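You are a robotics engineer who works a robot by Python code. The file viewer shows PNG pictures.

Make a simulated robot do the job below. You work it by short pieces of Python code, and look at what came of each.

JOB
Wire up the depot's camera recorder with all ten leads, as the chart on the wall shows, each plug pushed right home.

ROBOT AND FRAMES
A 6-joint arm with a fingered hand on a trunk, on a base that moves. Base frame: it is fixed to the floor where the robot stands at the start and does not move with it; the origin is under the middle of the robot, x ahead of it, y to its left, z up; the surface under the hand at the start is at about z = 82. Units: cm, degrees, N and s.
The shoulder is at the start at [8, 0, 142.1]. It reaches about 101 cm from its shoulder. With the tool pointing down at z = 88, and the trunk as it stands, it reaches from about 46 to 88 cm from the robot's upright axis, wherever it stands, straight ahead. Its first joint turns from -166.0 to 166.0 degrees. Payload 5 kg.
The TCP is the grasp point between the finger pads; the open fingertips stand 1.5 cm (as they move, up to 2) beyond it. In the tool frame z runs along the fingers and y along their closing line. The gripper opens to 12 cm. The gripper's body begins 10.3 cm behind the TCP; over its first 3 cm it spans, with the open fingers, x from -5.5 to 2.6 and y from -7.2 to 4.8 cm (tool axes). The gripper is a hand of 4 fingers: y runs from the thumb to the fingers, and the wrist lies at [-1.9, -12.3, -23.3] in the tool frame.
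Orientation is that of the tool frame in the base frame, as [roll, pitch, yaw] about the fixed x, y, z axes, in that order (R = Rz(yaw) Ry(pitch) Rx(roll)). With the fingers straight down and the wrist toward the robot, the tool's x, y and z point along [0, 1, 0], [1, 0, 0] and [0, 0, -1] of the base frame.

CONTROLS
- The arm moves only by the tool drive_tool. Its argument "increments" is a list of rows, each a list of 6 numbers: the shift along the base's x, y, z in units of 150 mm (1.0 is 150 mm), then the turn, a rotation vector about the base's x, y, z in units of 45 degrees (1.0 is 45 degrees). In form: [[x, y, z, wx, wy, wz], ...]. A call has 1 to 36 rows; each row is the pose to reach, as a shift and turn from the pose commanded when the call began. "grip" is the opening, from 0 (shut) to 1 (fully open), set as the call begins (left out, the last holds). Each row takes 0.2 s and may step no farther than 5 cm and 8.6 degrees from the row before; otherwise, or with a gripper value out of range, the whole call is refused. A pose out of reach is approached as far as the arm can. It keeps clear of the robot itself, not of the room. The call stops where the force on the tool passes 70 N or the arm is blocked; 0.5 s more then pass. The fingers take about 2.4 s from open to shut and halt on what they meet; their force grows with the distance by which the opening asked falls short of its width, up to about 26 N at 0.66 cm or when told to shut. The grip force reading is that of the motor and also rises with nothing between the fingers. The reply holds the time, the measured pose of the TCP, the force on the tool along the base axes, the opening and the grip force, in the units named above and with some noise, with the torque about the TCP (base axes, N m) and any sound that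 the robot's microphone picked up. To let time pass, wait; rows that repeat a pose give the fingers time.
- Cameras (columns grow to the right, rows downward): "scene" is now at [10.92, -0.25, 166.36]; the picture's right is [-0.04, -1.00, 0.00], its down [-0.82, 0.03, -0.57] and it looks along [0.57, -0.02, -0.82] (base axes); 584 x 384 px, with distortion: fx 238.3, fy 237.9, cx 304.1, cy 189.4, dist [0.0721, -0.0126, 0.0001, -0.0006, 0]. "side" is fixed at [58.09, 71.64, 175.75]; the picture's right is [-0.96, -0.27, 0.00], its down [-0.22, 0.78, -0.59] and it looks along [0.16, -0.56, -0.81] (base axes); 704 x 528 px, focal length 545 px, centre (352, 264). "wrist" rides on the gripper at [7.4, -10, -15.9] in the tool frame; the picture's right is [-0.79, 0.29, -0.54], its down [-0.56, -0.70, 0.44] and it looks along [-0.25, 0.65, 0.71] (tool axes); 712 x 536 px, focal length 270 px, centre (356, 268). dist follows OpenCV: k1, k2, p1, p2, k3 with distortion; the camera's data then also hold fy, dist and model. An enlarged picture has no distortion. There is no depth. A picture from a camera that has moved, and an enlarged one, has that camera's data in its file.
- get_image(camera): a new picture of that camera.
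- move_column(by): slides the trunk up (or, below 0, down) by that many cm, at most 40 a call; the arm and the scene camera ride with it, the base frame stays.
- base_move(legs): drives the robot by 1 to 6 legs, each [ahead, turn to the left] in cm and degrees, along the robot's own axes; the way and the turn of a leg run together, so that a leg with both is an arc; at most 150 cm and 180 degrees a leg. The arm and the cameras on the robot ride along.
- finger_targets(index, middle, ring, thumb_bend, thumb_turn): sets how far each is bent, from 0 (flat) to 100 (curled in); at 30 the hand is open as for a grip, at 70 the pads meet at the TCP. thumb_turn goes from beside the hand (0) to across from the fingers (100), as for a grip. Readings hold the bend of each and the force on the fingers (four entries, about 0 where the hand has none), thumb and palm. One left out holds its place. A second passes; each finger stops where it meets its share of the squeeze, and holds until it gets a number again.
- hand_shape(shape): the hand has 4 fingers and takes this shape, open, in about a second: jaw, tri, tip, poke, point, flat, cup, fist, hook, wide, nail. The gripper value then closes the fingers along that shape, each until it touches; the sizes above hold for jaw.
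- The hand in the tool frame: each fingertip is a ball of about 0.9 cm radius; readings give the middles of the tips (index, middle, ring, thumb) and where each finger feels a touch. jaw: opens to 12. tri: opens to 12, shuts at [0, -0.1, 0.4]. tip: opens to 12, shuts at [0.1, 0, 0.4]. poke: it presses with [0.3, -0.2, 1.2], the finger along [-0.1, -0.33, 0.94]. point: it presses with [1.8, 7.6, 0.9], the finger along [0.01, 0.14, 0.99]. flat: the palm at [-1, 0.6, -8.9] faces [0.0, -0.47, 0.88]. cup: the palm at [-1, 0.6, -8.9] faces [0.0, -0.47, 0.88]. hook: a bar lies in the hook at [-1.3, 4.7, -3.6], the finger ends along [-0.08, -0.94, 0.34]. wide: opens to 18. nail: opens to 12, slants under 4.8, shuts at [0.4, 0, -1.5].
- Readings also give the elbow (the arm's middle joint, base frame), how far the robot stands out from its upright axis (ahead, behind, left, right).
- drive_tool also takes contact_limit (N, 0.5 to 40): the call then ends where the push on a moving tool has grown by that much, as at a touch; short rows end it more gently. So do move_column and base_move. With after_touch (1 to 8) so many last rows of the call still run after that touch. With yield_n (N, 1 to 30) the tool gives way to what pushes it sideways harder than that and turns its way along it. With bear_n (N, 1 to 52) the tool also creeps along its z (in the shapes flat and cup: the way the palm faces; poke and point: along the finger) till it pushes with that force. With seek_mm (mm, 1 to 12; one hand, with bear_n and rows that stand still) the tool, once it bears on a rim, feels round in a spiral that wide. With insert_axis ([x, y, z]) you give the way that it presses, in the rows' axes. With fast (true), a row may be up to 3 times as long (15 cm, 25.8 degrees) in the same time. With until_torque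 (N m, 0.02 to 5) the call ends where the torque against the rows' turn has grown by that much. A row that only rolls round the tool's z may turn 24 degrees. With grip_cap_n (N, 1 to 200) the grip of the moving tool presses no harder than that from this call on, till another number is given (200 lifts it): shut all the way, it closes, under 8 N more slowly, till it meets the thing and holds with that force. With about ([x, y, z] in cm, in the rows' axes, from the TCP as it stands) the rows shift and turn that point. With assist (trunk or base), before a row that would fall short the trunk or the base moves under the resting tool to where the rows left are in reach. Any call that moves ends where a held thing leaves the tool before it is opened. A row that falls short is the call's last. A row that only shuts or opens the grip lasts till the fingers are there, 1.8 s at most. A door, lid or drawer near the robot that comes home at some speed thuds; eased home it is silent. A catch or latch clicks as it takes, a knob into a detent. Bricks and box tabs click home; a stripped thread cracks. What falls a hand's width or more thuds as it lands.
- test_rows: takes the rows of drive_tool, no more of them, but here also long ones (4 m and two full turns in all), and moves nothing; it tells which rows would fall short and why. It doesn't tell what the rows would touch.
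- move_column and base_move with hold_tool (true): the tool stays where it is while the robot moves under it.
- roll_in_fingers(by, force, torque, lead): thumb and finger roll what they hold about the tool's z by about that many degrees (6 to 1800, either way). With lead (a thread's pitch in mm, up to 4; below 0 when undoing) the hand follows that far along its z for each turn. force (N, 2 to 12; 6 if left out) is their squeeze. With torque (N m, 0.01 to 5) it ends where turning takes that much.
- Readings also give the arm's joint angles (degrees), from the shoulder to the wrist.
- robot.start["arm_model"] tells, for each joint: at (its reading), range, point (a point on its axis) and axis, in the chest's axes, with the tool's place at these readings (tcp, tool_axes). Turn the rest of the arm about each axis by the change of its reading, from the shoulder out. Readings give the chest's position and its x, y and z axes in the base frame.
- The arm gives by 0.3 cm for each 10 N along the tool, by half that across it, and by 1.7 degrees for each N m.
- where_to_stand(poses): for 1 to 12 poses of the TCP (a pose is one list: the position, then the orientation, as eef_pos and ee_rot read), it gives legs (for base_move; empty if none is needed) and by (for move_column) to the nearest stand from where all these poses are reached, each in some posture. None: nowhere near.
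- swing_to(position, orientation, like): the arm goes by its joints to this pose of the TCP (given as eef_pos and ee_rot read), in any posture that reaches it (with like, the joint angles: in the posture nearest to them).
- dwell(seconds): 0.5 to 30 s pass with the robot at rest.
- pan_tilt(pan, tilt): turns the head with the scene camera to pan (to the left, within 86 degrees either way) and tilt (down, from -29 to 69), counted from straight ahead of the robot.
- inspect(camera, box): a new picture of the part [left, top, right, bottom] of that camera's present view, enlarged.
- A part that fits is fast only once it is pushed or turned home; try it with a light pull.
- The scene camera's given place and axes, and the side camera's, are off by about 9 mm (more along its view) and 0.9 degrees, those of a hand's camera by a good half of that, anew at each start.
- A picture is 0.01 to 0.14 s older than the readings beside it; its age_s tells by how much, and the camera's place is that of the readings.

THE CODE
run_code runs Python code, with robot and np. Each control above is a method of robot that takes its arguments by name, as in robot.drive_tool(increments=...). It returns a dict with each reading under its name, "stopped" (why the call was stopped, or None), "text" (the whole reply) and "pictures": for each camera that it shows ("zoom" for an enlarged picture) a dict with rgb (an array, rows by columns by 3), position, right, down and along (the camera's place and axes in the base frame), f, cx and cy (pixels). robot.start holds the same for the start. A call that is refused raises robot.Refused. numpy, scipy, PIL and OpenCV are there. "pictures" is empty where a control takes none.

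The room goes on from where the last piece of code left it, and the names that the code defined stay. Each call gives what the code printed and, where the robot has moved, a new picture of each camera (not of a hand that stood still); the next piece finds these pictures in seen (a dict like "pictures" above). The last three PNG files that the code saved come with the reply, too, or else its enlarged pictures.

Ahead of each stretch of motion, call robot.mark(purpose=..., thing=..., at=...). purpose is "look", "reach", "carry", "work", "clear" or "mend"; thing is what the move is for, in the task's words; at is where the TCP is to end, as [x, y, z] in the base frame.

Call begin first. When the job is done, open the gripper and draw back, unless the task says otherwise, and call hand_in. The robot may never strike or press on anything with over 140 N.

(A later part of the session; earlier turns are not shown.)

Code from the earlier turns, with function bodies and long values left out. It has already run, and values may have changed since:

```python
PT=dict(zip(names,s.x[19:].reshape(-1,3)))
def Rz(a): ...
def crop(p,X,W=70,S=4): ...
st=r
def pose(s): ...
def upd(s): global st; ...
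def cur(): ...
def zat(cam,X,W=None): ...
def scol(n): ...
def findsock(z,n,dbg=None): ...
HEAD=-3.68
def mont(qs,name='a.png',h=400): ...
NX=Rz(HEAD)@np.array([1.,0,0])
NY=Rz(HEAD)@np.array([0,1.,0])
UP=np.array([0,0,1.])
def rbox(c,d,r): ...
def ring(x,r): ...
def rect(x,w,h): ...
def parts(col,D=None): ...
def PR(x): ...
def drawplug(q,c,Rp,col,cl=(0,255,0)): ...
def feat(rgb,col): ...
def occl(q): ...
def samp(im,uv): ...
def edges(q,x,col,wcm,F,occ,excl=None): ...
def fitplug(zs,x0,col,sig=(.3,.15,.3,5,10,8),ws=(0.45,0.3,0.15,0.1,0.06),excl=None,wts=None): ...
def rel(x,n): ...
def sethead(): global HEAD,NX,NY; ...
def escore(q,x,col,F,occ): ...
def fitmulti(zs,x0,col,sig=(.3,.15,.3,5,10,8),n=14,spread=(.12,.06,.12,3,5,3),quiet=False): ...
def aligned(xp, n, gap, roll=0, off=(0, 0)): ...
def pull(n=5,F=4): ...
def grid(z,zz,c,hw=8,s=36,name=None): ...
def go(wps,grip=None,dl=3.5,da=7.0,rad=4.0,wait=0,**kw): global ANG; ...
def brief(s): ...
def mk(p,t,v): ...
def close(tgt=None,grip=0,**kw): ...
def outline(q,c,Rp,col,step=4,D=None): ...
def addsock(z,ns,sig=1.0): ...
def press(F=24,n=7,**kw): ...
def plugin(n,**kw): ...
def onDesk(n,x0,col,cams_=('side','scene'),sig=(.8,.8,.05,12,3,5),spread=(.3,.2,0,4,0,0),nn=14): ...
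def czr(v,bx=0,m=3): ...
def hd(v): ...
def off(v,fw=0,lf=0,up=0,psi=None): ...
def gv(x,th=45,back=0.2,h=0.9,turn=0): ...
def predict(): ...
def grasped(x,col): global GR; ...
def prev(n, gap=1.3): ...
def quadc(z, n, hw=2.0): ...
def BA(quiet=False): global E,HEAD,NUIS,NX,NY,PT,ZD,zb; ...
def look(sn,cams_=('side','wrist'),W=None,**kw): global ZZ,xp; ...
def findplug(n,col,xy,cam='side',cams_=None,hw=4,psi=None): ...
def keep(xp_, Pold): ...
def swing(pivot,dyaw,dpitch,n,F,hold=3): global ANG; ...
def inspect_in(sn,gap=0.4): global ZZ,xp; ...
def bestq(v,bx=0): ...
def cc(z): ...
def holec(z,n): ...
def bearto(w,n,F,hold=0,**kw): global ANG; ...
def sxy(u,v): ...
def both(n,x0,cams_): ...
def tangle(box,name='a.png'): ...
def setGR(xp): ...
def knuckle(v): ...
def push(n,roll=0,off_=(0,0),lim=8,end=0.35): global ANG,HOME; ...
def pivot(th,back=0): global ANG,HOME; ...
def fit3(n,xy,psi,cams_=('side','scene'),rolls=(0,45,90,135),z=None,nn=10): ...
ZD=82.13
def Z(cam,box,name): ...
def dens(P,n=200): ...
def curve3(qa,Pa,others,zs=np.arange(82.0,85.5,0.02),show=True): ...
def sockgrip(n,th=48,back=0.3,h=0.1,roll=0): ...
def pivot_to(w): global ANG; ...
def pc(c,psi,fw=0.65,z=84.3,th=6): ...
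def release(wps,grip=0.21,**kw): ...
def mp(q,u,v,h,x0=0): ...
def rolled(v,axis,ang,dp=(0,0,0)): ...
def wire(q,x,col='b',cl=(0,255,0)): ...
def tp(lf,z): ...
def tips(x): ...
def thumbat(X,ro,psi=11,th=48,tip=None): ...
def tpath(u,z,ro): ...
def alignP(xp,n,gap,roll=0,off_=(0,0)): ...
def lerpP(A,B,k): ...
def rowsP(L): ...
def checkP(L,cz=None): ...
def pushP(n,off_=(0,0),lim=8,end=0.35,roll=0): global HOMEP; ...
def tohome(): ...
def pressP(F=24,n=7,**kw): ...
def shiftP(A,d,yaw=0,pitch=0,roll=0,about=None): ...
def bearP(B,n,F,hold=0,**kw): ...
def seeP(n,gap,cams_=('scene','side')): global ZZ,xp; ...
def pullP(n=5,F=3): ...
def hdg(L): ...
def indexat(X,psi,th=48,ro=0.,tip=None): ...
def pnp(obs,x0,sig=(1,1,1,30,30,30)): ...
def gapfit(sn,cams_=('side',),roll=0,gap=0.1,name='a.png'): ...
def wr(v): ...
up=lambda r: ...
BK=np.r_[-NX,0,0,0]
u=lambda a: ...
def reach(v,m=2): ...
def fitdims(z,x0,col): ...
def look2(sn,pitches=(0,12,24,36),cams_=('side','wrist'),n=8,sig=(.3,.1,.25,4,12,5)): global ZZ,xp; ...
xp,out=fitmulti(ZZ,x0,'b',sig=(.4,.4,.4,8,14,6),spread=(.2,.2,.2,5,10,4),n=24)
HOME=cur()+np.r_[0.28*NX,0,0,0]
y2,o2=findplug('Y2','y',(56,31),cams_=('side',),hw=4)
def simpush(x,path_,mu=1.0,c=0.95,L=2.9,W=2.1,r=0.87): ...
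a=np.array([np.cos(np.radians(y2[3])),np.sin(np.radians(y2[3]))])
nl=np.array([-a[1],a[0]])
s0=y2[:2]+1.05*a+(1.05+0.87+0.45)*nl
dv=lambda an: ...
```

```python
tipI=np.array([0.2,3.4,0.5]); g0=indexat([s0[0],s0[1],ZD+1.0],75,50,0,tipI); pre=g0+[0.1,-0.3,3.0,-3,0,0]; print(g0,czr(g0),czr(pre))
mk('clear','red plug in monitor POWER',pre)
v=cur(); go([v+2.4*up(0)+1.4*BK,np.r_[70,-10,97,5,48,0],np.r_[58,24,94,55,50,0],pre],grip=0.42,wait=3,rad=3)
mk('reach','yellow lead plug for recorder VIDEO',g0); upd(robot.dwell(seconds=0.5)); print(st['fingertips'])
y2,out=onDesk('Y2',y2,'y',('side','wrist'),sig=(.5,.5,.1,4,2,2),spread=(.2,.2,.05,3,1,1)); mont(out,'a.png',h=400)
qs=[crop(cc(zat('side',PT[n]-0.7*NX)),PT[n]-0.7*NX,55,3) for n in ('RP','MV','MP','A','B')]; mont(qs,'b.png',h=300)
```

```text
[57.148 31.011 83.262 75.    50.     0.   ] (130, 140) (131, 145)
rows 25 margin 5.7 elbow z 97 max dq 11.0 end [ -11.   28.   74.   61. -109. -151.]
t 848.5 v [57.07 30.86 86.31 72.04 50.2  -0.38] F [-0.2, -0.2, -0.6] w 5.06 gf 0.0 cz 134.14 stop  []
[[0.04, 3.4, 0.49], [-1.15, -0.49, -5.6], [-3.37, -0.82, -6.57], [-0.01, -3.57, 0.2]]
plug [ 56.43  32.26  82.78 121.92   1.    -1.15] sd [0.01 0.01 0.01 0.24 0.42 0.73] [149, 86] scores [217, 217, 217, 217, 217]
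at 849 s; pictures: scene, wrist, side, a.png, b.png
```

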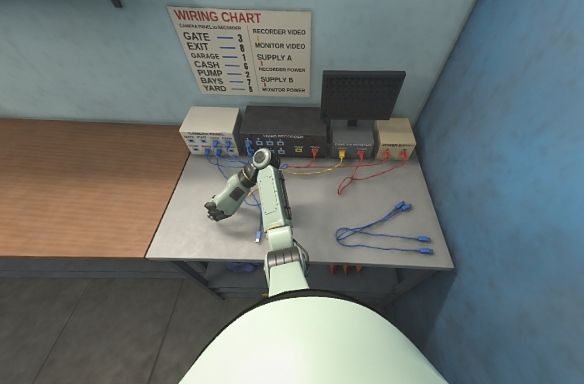

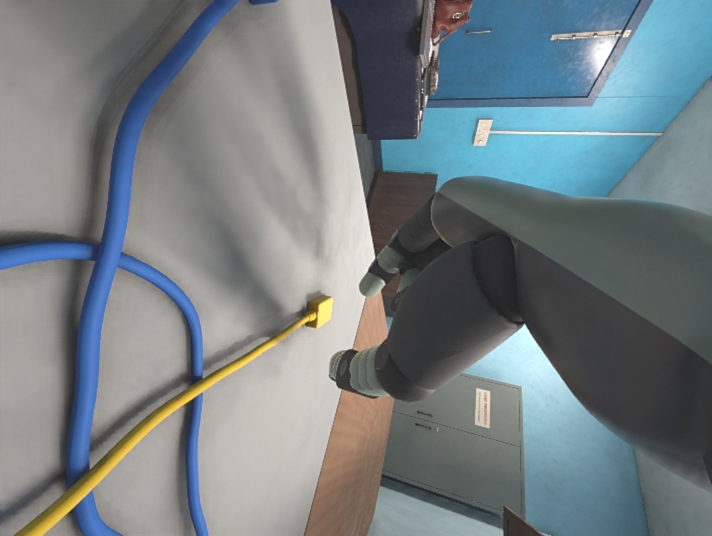

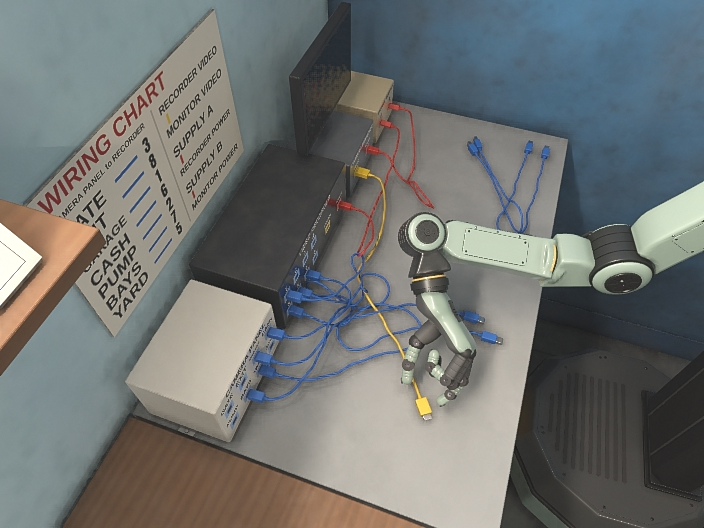

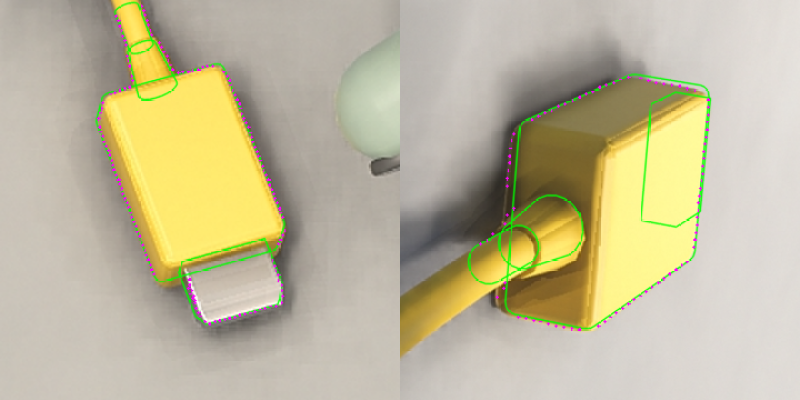

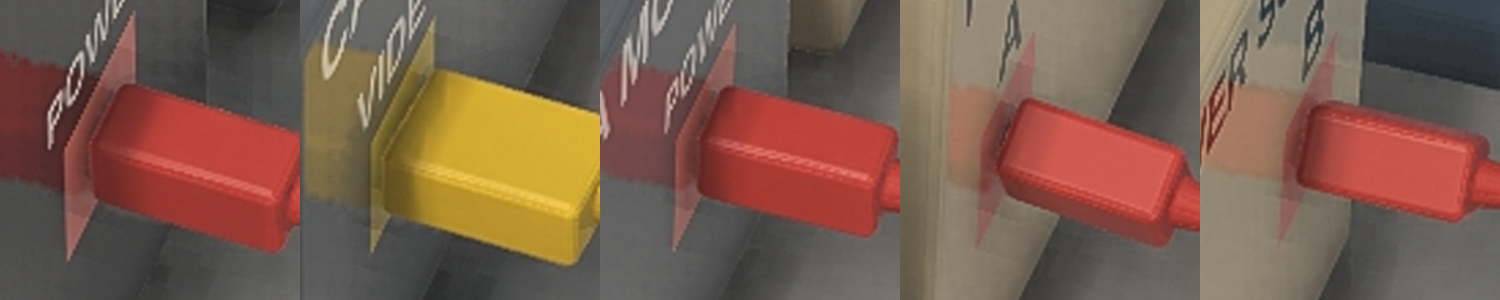

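```python
tipI=np.array(st['fingertips'][0]); zI=ZD+1.1
g0=indexat([s0[0],s0[1],zI],75,50,0,tipI); g1=g0+np.r_[1.5*dv(45),0,0,0,0]; g2=g1+np.r_[0.9*dv(25),0,0,0,0]
go([g0+[0,0,1.2,0,0,0],g0],dl=1.2,rad=0.6,contact_limit=2.5); print(st['finger forces'],st.get('touch'))
mk('work','turn yellow plug on the desk for the grip',g2); go([g1,g2],dl=0.4,rad=0.4,contact_limit=4); upd(robot.dwell(seconds=0.5))
x,out=onDesk('Y2',np.r_[57.4,32.35,y2[2],82,0,0],'y',('side','wrist'),sig=(.6,.6,.1,15,2,2),spread=(.25,.25,.05,8,1,1),nn=20); tips(x); mont(out,'a.png',h=400)
```

```text
rows 5 margin 5.9 elbow z 100 max dq 3.0 end [ -12.   30.   66.   59. -108. -158.]
t 850.9 v [57.15 30.69 83.17 75.13 49.8   0.19] F [-0.3, 0.1, -0.1] w 5.06 gf 0.1 cz 134.14 stop  []
[0.0, 0.1, 0.0, 0.0, 0.0, 0.0] None
rows 9 margin 6.7 elbow z 101 max dq 1.0 end [ -13.   34.   59.   59. -106. -160.]
t 853.0 v [58.97 32.38 83.32 75.13 49.8   0.19] F [-0.5, -0.4, -0.3] w 5.07 gf 0.1 cz 134.14 stop  []
plug [ 57.7   32.91  82.68 110.58   1.87  -1.19] sd [0.01 0.01 0.02 0.28 0.69 0.89] [141, 18] scores [146, 33, 33, 33, 32]
index [1.06 1.77 0.63] thumb [-3.13 -3.8   0.83] [0.1, 0.0, 0.0, 0.1, 0.0, 0.1]
at 854 s; pictures: scene, wrist, side, a.png
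```

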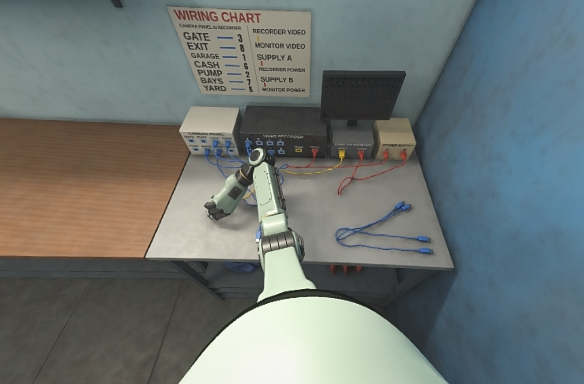

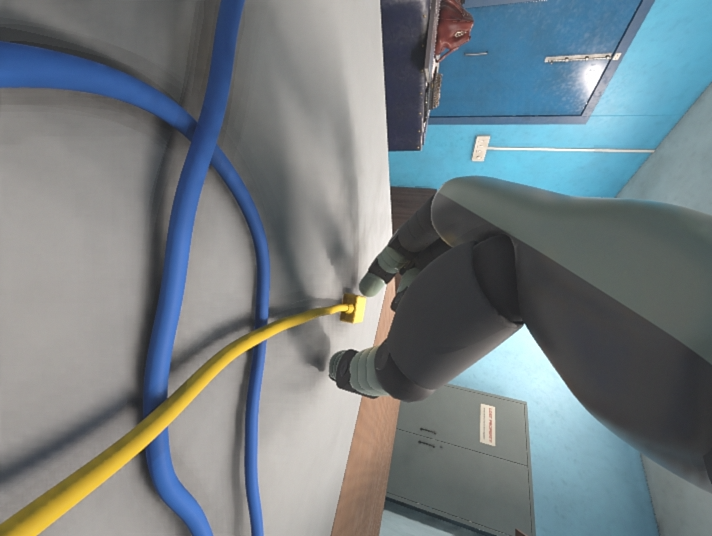

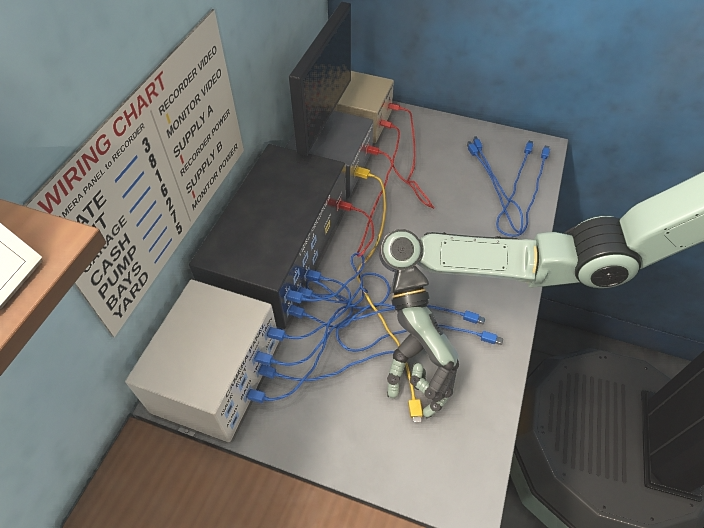

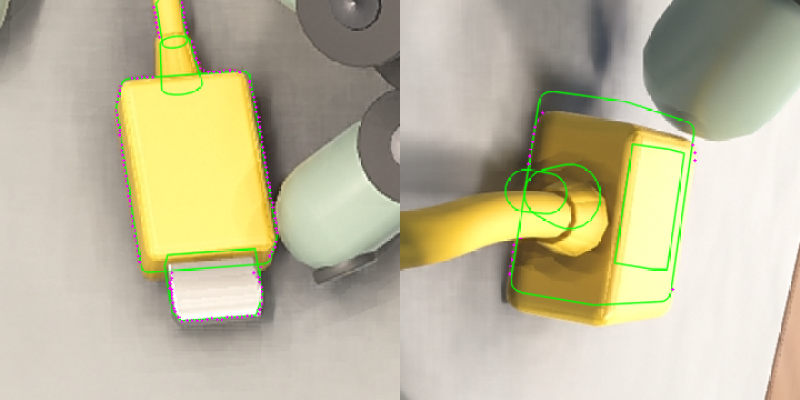

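```python
y2=x.copy(); y2[:2]+=[0.08,0]
g=np.r_[y2[0]+0.02,y2[1]-0.1,ZD+0.88,81,50,1.8]; print(czr(g)); mk('reach','yellow lead plug for recorder VIDEO',g)
go([g],dl=0.6,da=3,grip=0.33,contact_limit=2.5); upd(robot.dwell(seconds=0.5)); brief(st); tips(y2); print(st.get('touch'))
close(grip_cap_n=200); upd(robot.drive_tool(increments=[[0]*6]*3)); brief(st); print(st['fingertips'][0],st['fingertips'][3],st['finger forces'])
x,out=onDesk('Y2',np.r_[y2[:3],95,0,0],'y',('side','wrist'),sig=(.4,.4,.15,15,3,4),spread=(.15,.15,.05,9,1,2),nn=20); tips(x); mont(out,'a.png',h=400)
```

```text
(132, 136)
rows 5 margin 5.8 elbow z 103 max dq 2.0 end [ -13.   37.   52.   58. -109. -164.]
t 854.9 v [57.94 32.92 83.09 80.8  50.13  1.67] F [-0.3, 0.0, 1.5] w 3.82 gf 0.2 cz 134.14 stop  []
t 855.4 v [57.96 32.92 83.08 80.67 50.03  1.74] F [-0.5, 0.2, -0.2] w 3.96 gf 0.0 cz 134.14 stop  ['mean force: [0.06, -0.27, 0.28]']
index [1.42 2.25 0.51] thumb [-1.59 -2.76  0.45] [0.1, 0.0, 0.0, 0.0, 0.3, 0.0]
[None, None, None, [0.42, -3.38, 1.46]]
t 857.1 v [57.99 32.84 83.11 80.73 50.34  1.85] F [-1.2, -1.6, 2.4] w 1.78 gf 26.0 cz 134.24 stop  ['mean force: [-0.05, 0.56, 2.09]']
[23.8, 0.0, 0.0, 0.1, 20.9, 0.0] [0.4, 1.37, 0.45] [-0.54, -1.5, 0.16]
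t 858.0 v [57.89 32.96 83.07 80.7  50.13  1.67] F [-0.1, -0.6, 0.9] w 1.75 gf 26.0 cz 134.18 stop  ['mean force: [0.05, -0.3, 1.88]']
[0.4, 1.37, 0.45] [-0.41, -1.56, 0.22] [23.0, 0.0, 0.0, 0.0, 21.0, 0.0]
plug [58.07 32.45 82.57 96.34 -4.14 -5.22] sd [0.01 0.01 0.01 0.29 0.57 0.95] [120, 43] scores [120, 120, 119, 95, 87]
index [0.69 1.51 0.28] thumb [ 0.23 -1.43  0.96] [23.0, 0.0, 0.0, 0.0, 21.0, 0.0]
at 858 s; pictures: scene, wrist, side, a.png
```

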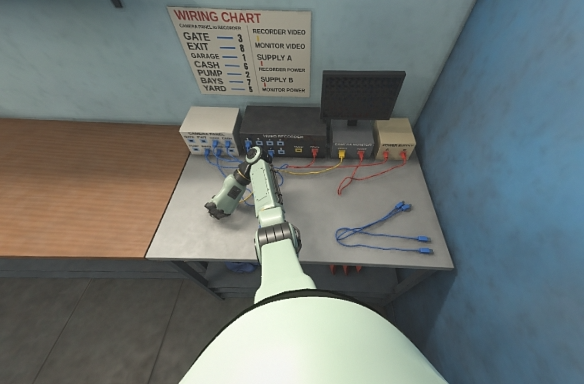

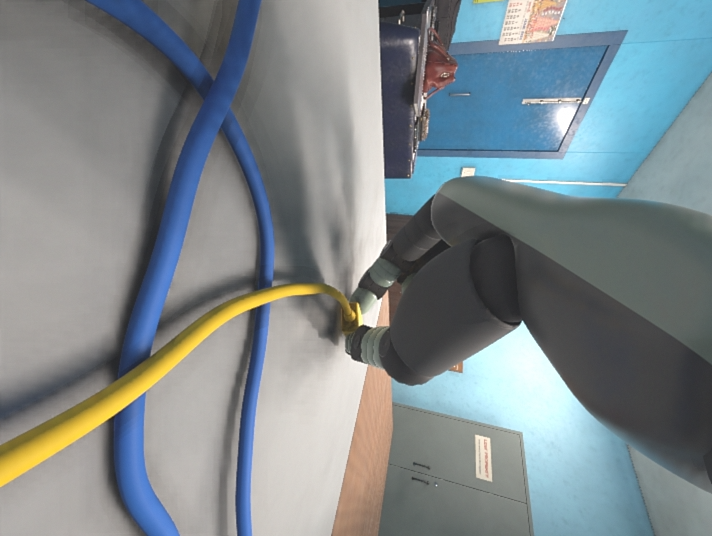

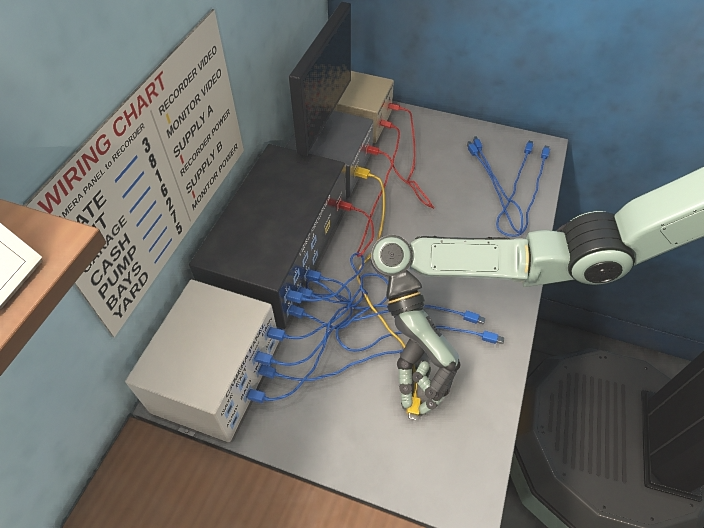

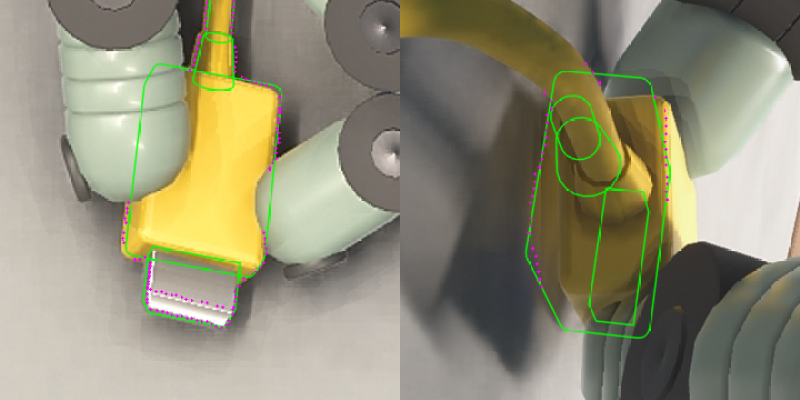

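```python
v=cur(); mk('work','turn yellow plug on the desk for the grip',v)
go([v+[0.3,-0.5,0.15,-14,0,0],v+[0.8,-1.0,0.0,-26,0,0]],dl=1.0,da=7,rad=0.3,grip=0,grip_cap_n=4)
upd(robot.drive_tool(increments=[[0]*6]*2,grip=0.27)); upd(robot.dwell(seconds=0.5)); brief(st)
x,out=onDesk('Y2',np.r_[cur()[:2],ZD+0.6,78,0,0],'y',('side','wrist'),sig=(.6,.6,.15,15,3,4),spread=(.3,.3,.05,9,1,2),nn=24); tips(x); mont(out,'a.png',h=400)
```

```text
rows 6 margin 7.2 elbow z 98 max dq 6.0 end [ -12.   21.   78.   60.  -93. -143.]
t 859.6 v [58.54 31.86 83.15 54.95 50.13  1.8 ] F [0.0, 0.5, 0.0] w 1.8 gf 2.8 cz 134.18 stop  []
t 862.0 v [58.53 31.85 83.11 54.92 50.13  1.6 ] F [-0.4, 1.3, 2.5] w 3.27 gf 0.0 cz 134.18 stop  ['mean force: [-0.22, 0.34, 2.12]']
plug [58.38 33.02 82.72 95.47  2.79  5.45] sd [0.01 0.01 0.01 0.24 0.52 0.9 ] [132, 41] scores [144, 117, 105, 102, 101]
index [0.59 1.96 0.41] thumb [-2.8  -2.07  0.56] [0.1, 0.0, 0.0, 0.0, 2.5, 0.1]
at 862 s; pictures: scene, wrist, side, a.png
```

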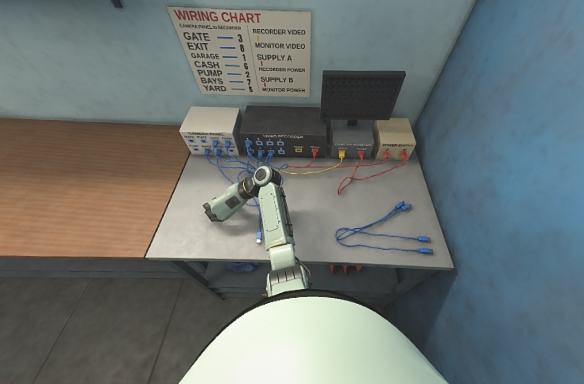

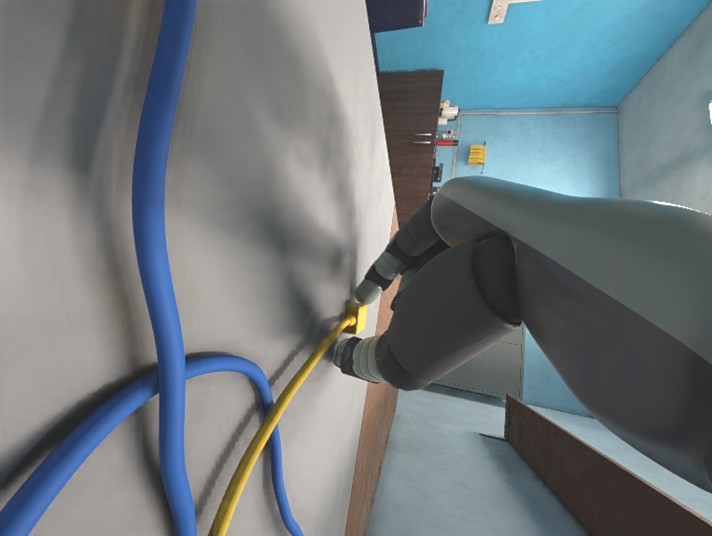

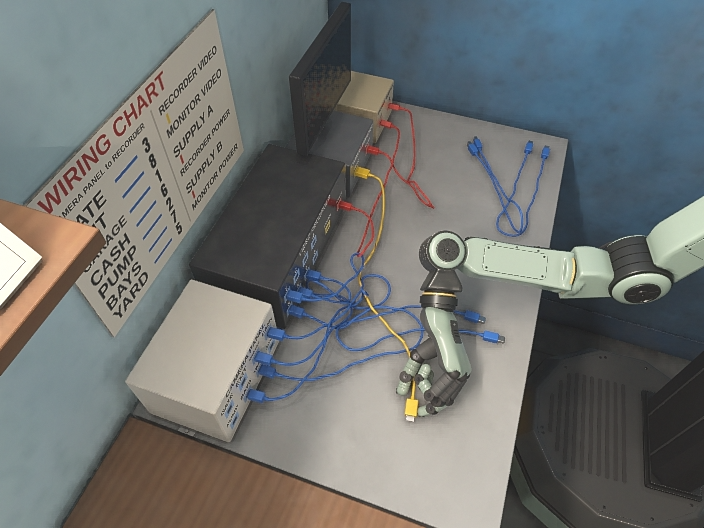

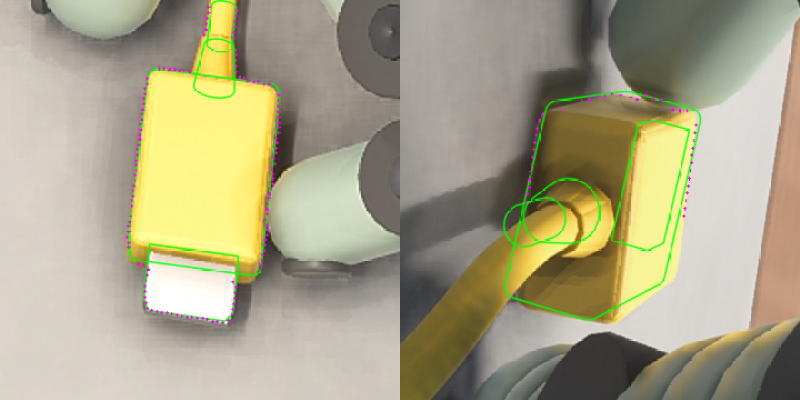

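```python
y2=x.copy(); a=PR(y2)[1][:,0]; c=y2[:3]-0.3*a
g=np.r_[c[0]+0.25,c[1],cur()[2]+0.02,82,50,2.2]; print(czr(g)); mk('reach','yellow lead plug for recorder VIDEO',g)
mid=(cur()+g)/2+[0.1,0,0.12,0,0,0]
go([mid,g],dl=0.6,da=6,rad=0.3,grip=0.25,contact_limit=4); upd(robot.dwell(seconds=0.5)); brief(st)
x,out=onDesk('Y2',np.r_[y2[:3],97,-4,0],'y',('side','wrist'),sig=(.4,.4,.2,8,6,5),spread=(.15,.15,.1,4,3,2),nn=20); tips(x); mont(out,'a.png',h=400); print(st.get('touch'))
```

```text
(132, 135)
rows 7 margin 4.8 elbow z 98 max dq 7.0 end [ -13.   40.   47.   57. -109. -167.]
t 863.7 v [58.77 32.67 83.1  81.91 50.24  1.92] F [0.6, -0.8, 1.9] w 2.87 gf 0.1 cz 134.19 stop  []
t 864.2 v [58.76 32.66 83.09 81.75 50.04  2.06] F [-0.4, 0.7, 2.8] w 2.87 gf 0.2 cz 134.18 stop  ['mean force: [0.46, -0.44, 1.94]']
plug [58.45 33.23 82.64 98.37 -0.72 -2.01] sd [0.   0.01 0.02 0.24 0.85 0.77] [143, 22] scores [161, 160, 160, 159, 159]
index [0.03 2.1  0.47] thumb [-1.23 -2.66  0.51] [0.0, 0.1, 0.1, 0.0, 2.4, 0.0]
[None, None, None, [0.35, -2.92, 1.61]]
at 864 s; pictures: scene, wrist, side, a.png
```

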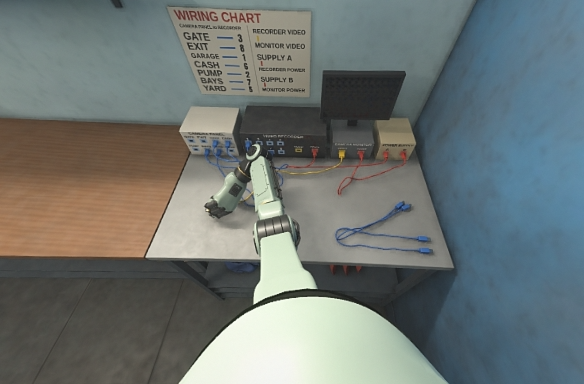

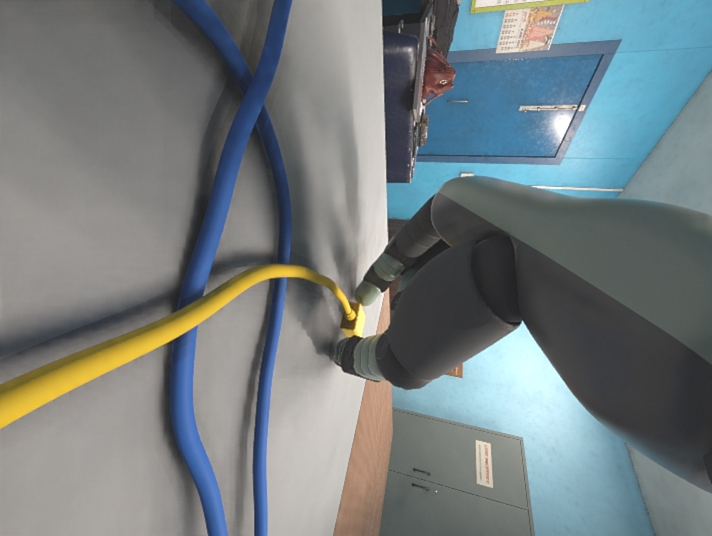

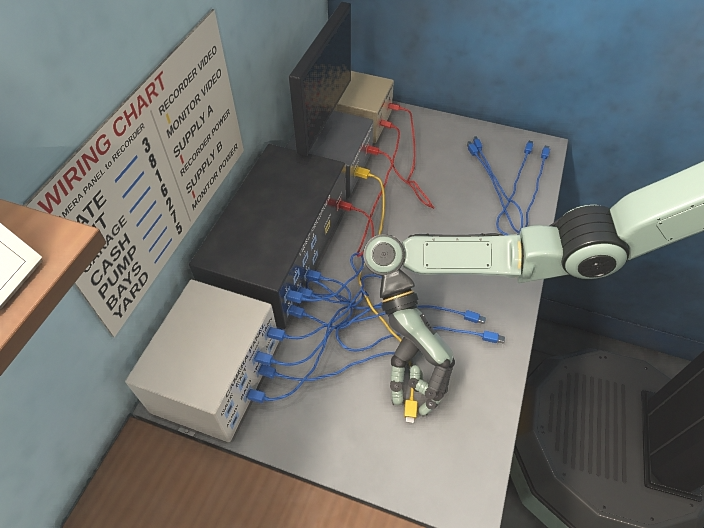

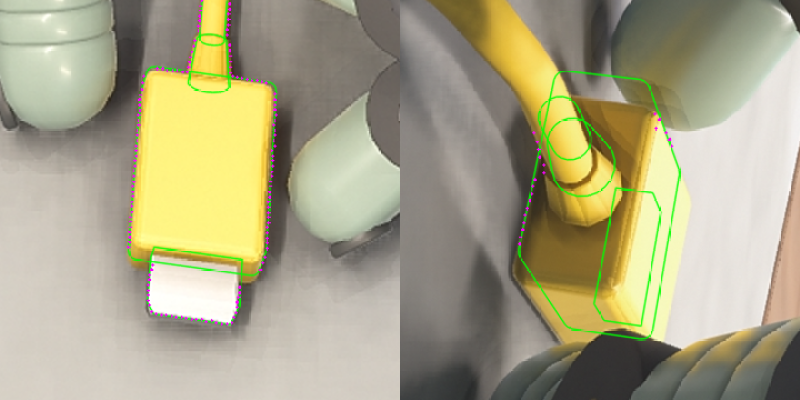

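```python
t=off(cur(),0.3,0.0,0.0); close(t,grip_cap_n=8); upd(robot.drive_tool(increments=[[0]*6]*3)); brief(st); print(st['fingertips'][0],st['fingertips'][3],st['finger forces'])
x,out=fitmulti([zat('wrist',y2[:3],150)],np.r_[58.75,33.2,82.75,90,0,0],'y',sig=(.15,.4,.3,10,6,5),spread=(.1,.15,.1,6,3,2),n=20); tips(x)
x2,out2=fitmulti([zat('side',y2[:3])],np.r_[58.5,33.2,82.7,90,0,0],'y',sig=(.4,.4,.05,10,3,3),spread=(.1,.15,.0,6,1,1),n=12); mont(out+out2,'a.png',h=400)
```

```text
t 865.1 v [58.84 32.93 83.06 81.77 49.94  2.  ] F [-0.2, 0.3, 1.0] w 1.62 gf 3.6 cz 134.18 stop  []
[2.5, 0.0, 0.0, 0.0, 2.1, 0.0] [0.19, 1.81, 0.64] [-0.12, -2.06, 0.42]
t 865.8 v [58.86 32.95 83.06 81.77 49.94  2.  ] F [-1.4, 0.2, 0.6] w 1.74 gf 4.2 cz 134.18 stop  ['mean force: [-0.45, 0.13, 1.3]']
[0.23, 1.81, 0.54] [0.01, -1.99, 0.3] [4.0, 0.0, 0.0, 0.0, 3.9, 0.0]
plug [ 58.94  33.17  82.42  89.23 -10.03  -1.69] sd [0.14 0.16 0.05 7.26 1.64 1.95] [38] scores [38, 38, 38, 38, 37]
index [-0.02  1.88  0.52] thumb [-0.55 -1.89  0.71] [4.0, 0.0, 0.0, 0.0, 3.9, 0.0]
plug [58.71 33.28 82.7  94.29 -0.54 -1.25] sd [0.01 0.02 0.05 0.28 0.97 0.99] [127] scores [119, 119, 119, 119, 119]
at 866 s; pictures: scene, wrist, side, a.png
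```

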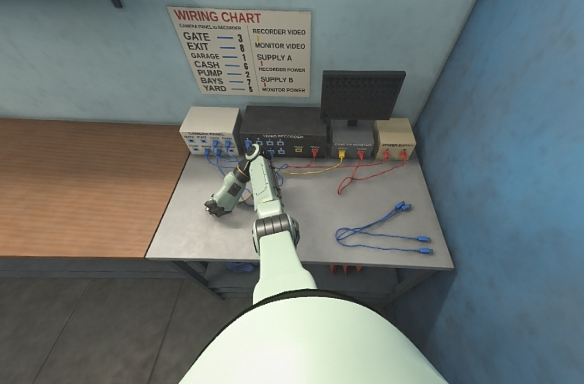

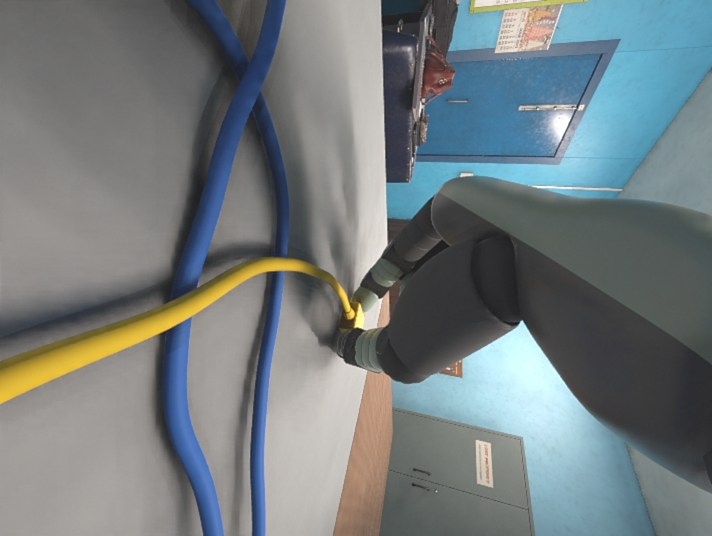

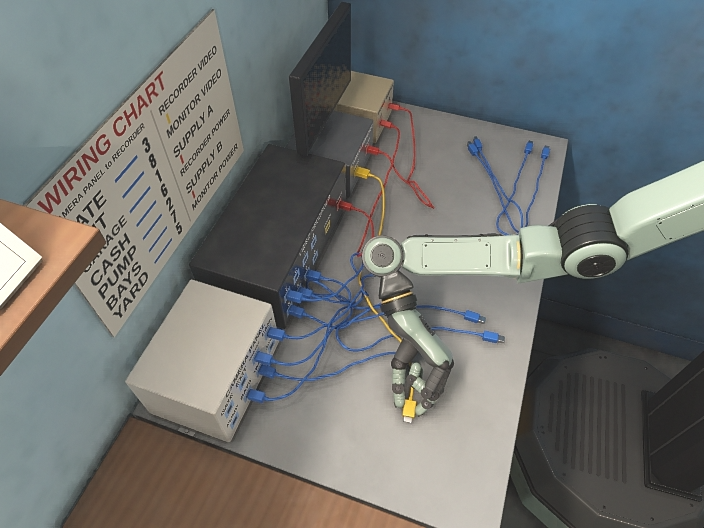

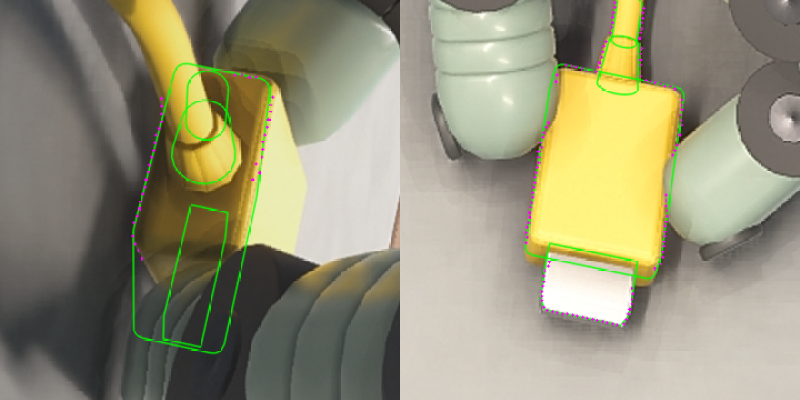

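```python
GR=dict(th=50,col='y'); x=np.r_[58.93,33.25,82.72,93,2,0]; setGR(x); v=cur(); mk('carry','yellow lead plug to recorder VIDEO',prev('RV'))
Pold=pose(st)
go([v+[0,-0.3,1.2,-4,0,0],np.r_[60,29,88,55,50,2]],dl=1.5,rad=1,grip=0,grip_cap_n=16); upd(robot.dwell(seconds=0.5)); brief(st); print(st['fingertips'][0],st['fingertips'][3],st['finger forces'])
x0=keep(x,Pold); xx,out=fitmulti([zat('wrist',x0[:3],150),zat('side',x0[:3])],x0,'y',sig=(.3,.3,.3,8,8,5),spread=(.1,.15,.1,5,5,2),n=16); tips(xx); mont(out,'a.png',h=400)
```

```text
in hand [ 0.36 -0.01 -0.33] theta_eff 48.3
rows 7 margin 6.3 elbow z 98 max dq 8.0 end [  -8.   23.   83.   62. -100. -138.]
t 867.7 v [59.91 29.13 87.96 55.24 50.26  2.37] F [-0.5, -0.5, -0.8] w 1.73 gf 7.4 cz 134.18 stop  []
t 868.2 v [60.02 29.07 87.97 55.34 50.16  2.37] F [-0.4, 0.3, 0.0] w 1.73 gf 6.9 cz 134.18 stop  ['mean force: [0.22, -0.06, -0.51]']
[0.17, 1.57, 0.53] [0.0, -1.88, 0.32] [6.8, 0.0, 0.1, 0.1, 6.8, 0.1]
plug [ 60.19  29.2   87.22  56.64 -15.21  -3.17] sd [0.01 0.03 0.04 0.56 1.92 0.84] [36, 123] scores [142, 138, 137, 137, 137]
index [-0.17  1.64  0.69] thumb [-0.3  -1.82  0.81] [6.8, 0.0, 0.1, 0.1, 6.8, 0.1]
at 868 s; pictures: scene, wrist, side, a.png
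```

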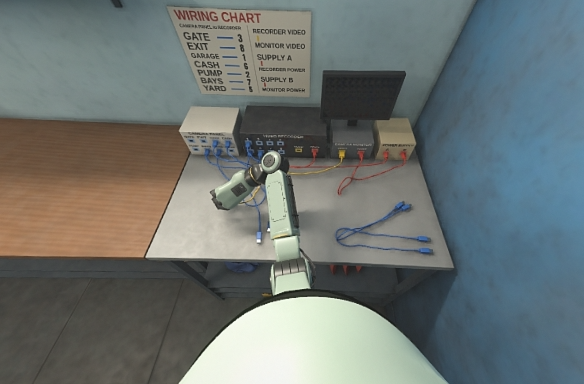

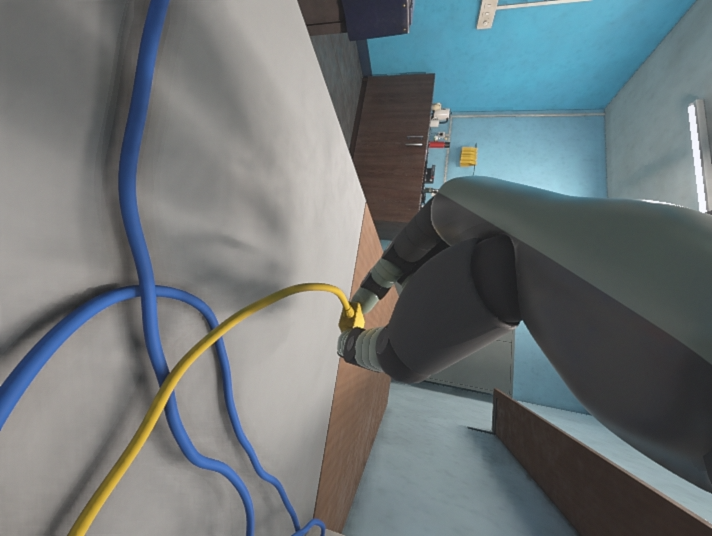

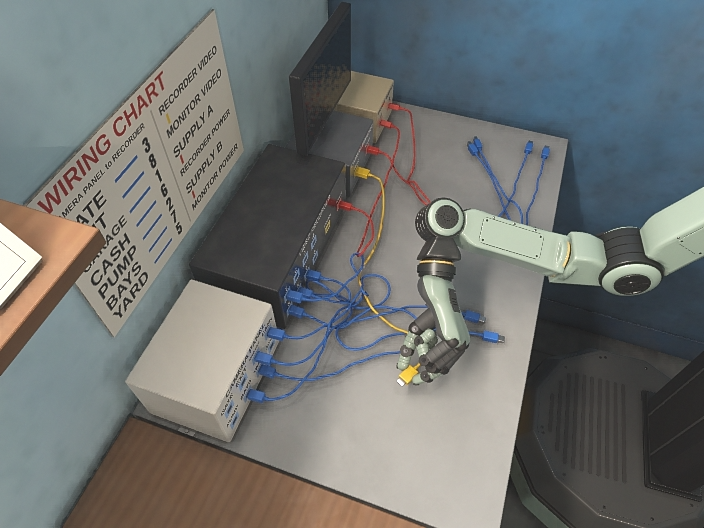

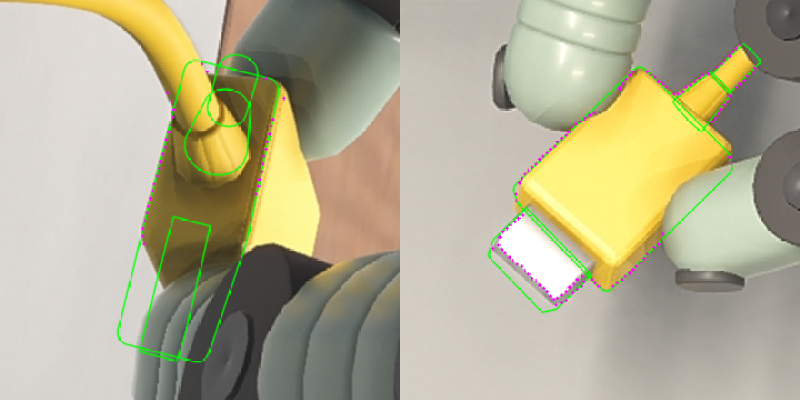

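```python
P_,R_=pose(st); T=np.array(st['fingertips']); mid=P_+R_@(T[0]+T[3])/2; x=np.r_[0,0,0,56,3,0.]; x[:3]=mid+PR(x)[1]@[0.3,0,-0.33]; setGR(x)
p=prev('RV',0.9); print(p,czr(p)); mk('carry','yellow lead plug to recorder VIDEO',p)
go([np.r_[63,20,94,30,50,2],np.r_[70,7,94,0,50,2],np.r_[75,1,92,-8,49,3]],dl=2.4,rad=5,grip=0,grip_cap_n=200)
go([p+[-1.0,-0.3,1.8,0,0,0],p],dl=1.2,rad=1.5,contact_limit=3.5)
upd(robot.dwell(seconds=0.5)); brief(st); print(st['fingertips'][0],st['fingertips'][3],st['finger forces'])
look2('RV',pitches=(0,10),n=6,sig=(.3,.12,.25,6,10,5))
```

```text
in hand [ 0.3   0.   -0.33] theta_eff 47.2
[80.38   0.991 87.409 -3.022 47.128  4.433] (126, 153)
rows 16 margin 15.6 elbow z 96 max dq 5.0 end [  11.   20.   96.   44.  -73. -106.]
t 871.7 v [74.96  0.94 91.96 -7.99 48.8   3.17] F [-0.7, 0.5, -0.5] w 1.75 gf 11.4 cz 134.18 stop  []
rows 9 margin 42.1 elbow z 97 max dq 3.0 end [  12.   29.   74.   51.  -69. -118.]
t 875.2 v [80.36  0.93 87.31 -3.32 47.26  4.15] F [0.0, 0.7, 0.3] w 1.75 gf 11.8 cz 134.18 stop  []
t 875.7 v [80.38  0.94 87.31 -3.32 47.26  4.15] F [-0.2, -0.5, -0.3] w 1.75 gf 11.4 cz 134.18 stop  ['mean force: [-0.34, 0.1, -0.15]']
[0.17, 1.57, 0.53] [-0.04, -1.82, 0.26] [11.0, 0.0, 0.0, 0.0, 10.5, 0.0]
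0 [80.68  1.14 87.07 -0.54  3.02  1.72] 89.0
10 [80.69  1.14 87.07 -0.62  3.61  1.16] 86.0
RV tip rel [-0.89  0.45  0.12] body front rel [-1.83  0.39  0.07] ang [3.1 3.  1.7]
index [-0.23  1.37  0.23] thumb [-0.45 -2.02  0.32] [11.0, 0.0, 0.0, 0.0, 10.5, 0.0]
at 876 s; pictures: scene, wrist, side, a.png
```

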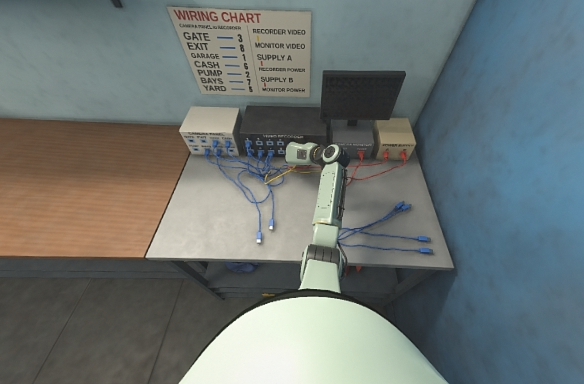

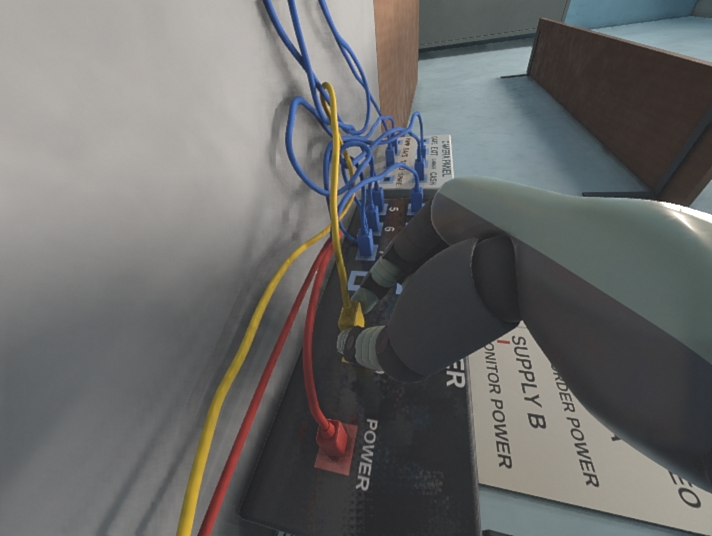

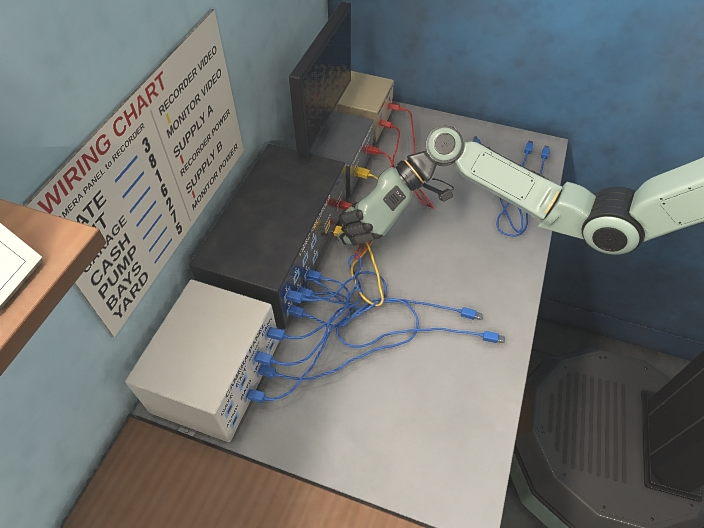

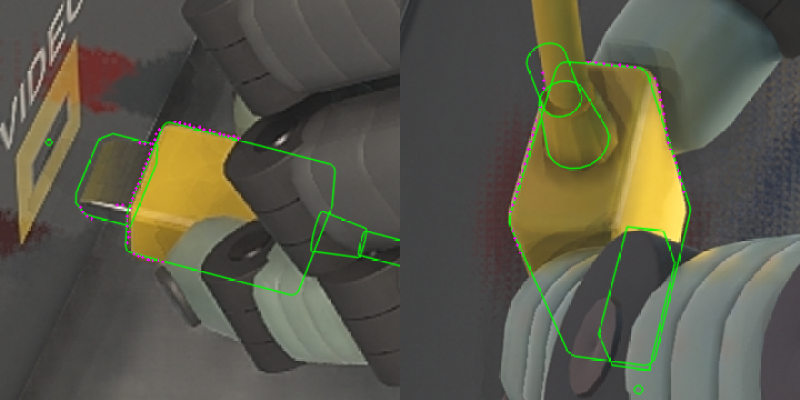

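```python
xp[:3]-=0.08*NY; xp[3]-=2.5
ok=push('RV',lim=6,end=0.25); print(ok,st['fingertips'][0],st['fingertips'][3],st['finger forces'])
inspect_in('RV',0.6)
```

```text
rows 7 margin 44.6 elbow z 101 max dq 2.0 end [  11.   32.   70.   47.  -69. -115.]
t 878.0 v [81.63  0.66 87.44 -4.13 44.15  2.44] F [-3.3, -1.2, 1.7] w 1.55 gf 25.7 cz 134.18 stop stopped in row 7: the force on the tool changed by as much as was asked; the commanded pose now lies on the ro []
to home [-0.58  0.03  0.1 ] knuckle room 0.69
True [0.34, 1.52, 0.48] [-0.04, -1.82, 0.26] [22.7, 0.1, 0.0, 0.0, 23.8, 0.1]
plug [81.82  0.71 87.14 -0.47  2.67 -1.65] sd [0.01 0.01 0.01 0.63 0.7  1.  ] [46, 49] scores [86, 85, 85, 85, 85]
RV tip rel [0.28 0.1  0.18] body front rel [-0.67  0.04  0.13] ang [ 3.2  2.7 -1.6]
at 878 s; pictures: scene, wrist, side, a.png
```

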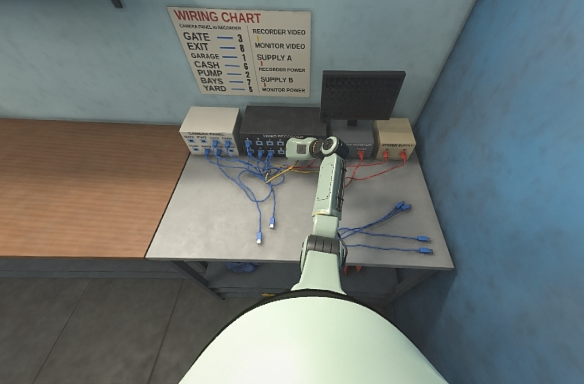

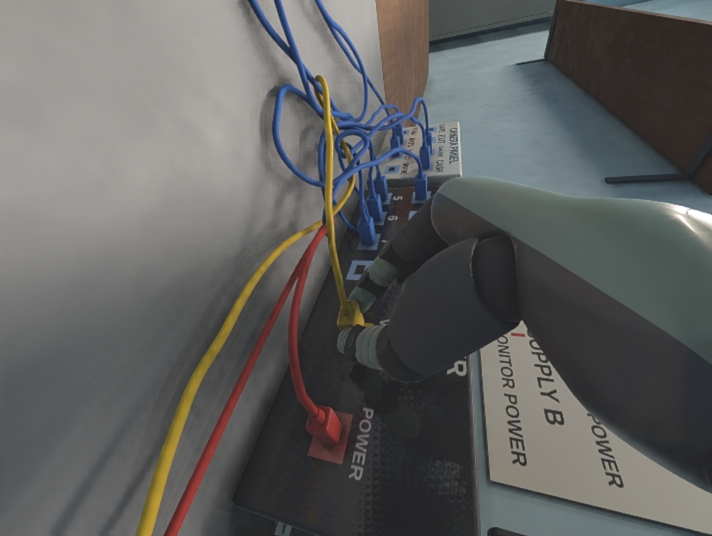

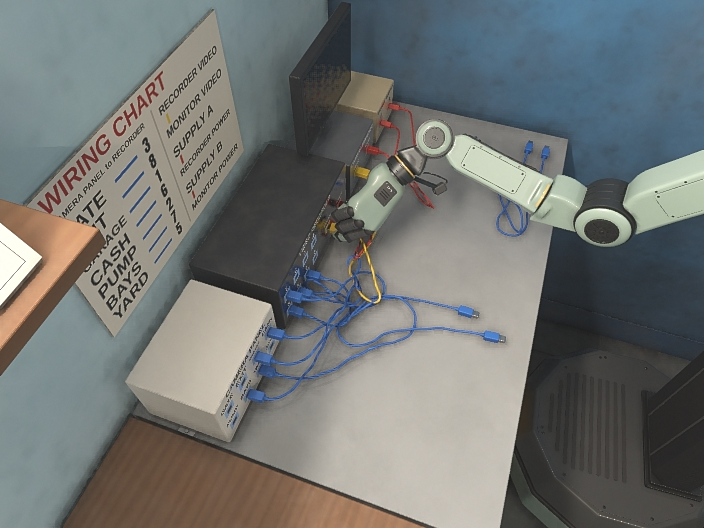

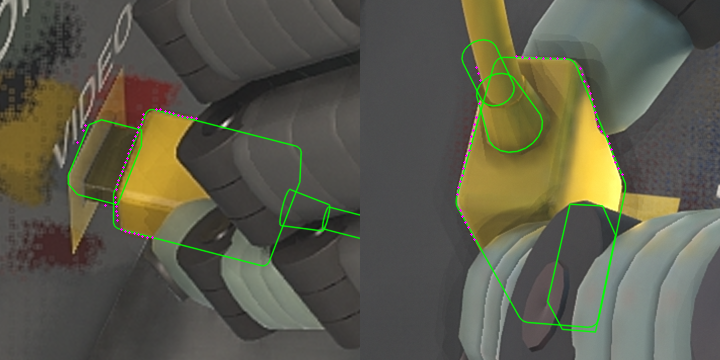

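```python
h=bearto(cur()+np.r_[0.03*NY+0.0*UP,-1.5,0,0],2,9,1); print('to home',(Rz(HEAD).T@(cur()-HOME)[:3]).round(2))
if not h: h=press(22,7)
print(h,st['fingertips'][0],st['fingertips'][3])
if h:
    robot.mark(purpose='work',thing='light pull on plug in recorder VIDEO',at=st['eef_pos']); pull(5,3)
mont([crop(cc(zat('side',PT['RV']-0.7*NX)),PT['RV']-0.7*NX,70,3)],'a.png')
p=Z('side',[290,245,430,385],'t1.png'); p=Z('side',[380,270,530,370],'t2.png')
```

```text
rows 3 margin 45.7 elbow z 101 max dq 1.0 end [  11.   31.   72.   46.  -69. -113.]
t 879.0 v [81.65  0.75 87.64 -5.36 44.06  2.73] F [-6.8, -1.6, 0.8] w 1.55 gf 26.5 cz 134.21 stop  []
[0.34, 1.52, 0.48] [0.07, -1.84, 0.32] [23.3, 0.0, 0.0, 0.0, 25.0, 0.0] [0.05, 0.02, -0.06]
to home [-0.56  0.12  0.3 ]
t 880.7 v [82.5   0.81 87.62 -5.41 43.86  2.6 ] F [-19.5, -1.6, 3.0] w 1.56 gf 26.1 cz 134.26 stop  ['mean force: [-12.93, -0.97, 2.46]', 'heard: snap']
to home [0.28 0.24 0.28] [25.5, 0.0, 0.0, 0.0, 27.8, 0.0]
True [0.49, 1.49, 0.54] [0.35, -1.81, 0.28]
t 882.0 v [82.21  0.76 87.51 -5.38 44.46  2.57] F [5.6, -0.8, 0.6] w 1.48 gf 25.8 cz 134.24 stop  ['mean force: [-0.61, -0.7, 0.83]']
pull adv [-0.29 -0.07 -0.11]
at 882 s; pictures: scene, wrist, side, a.png, t1.png, t2.png
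```

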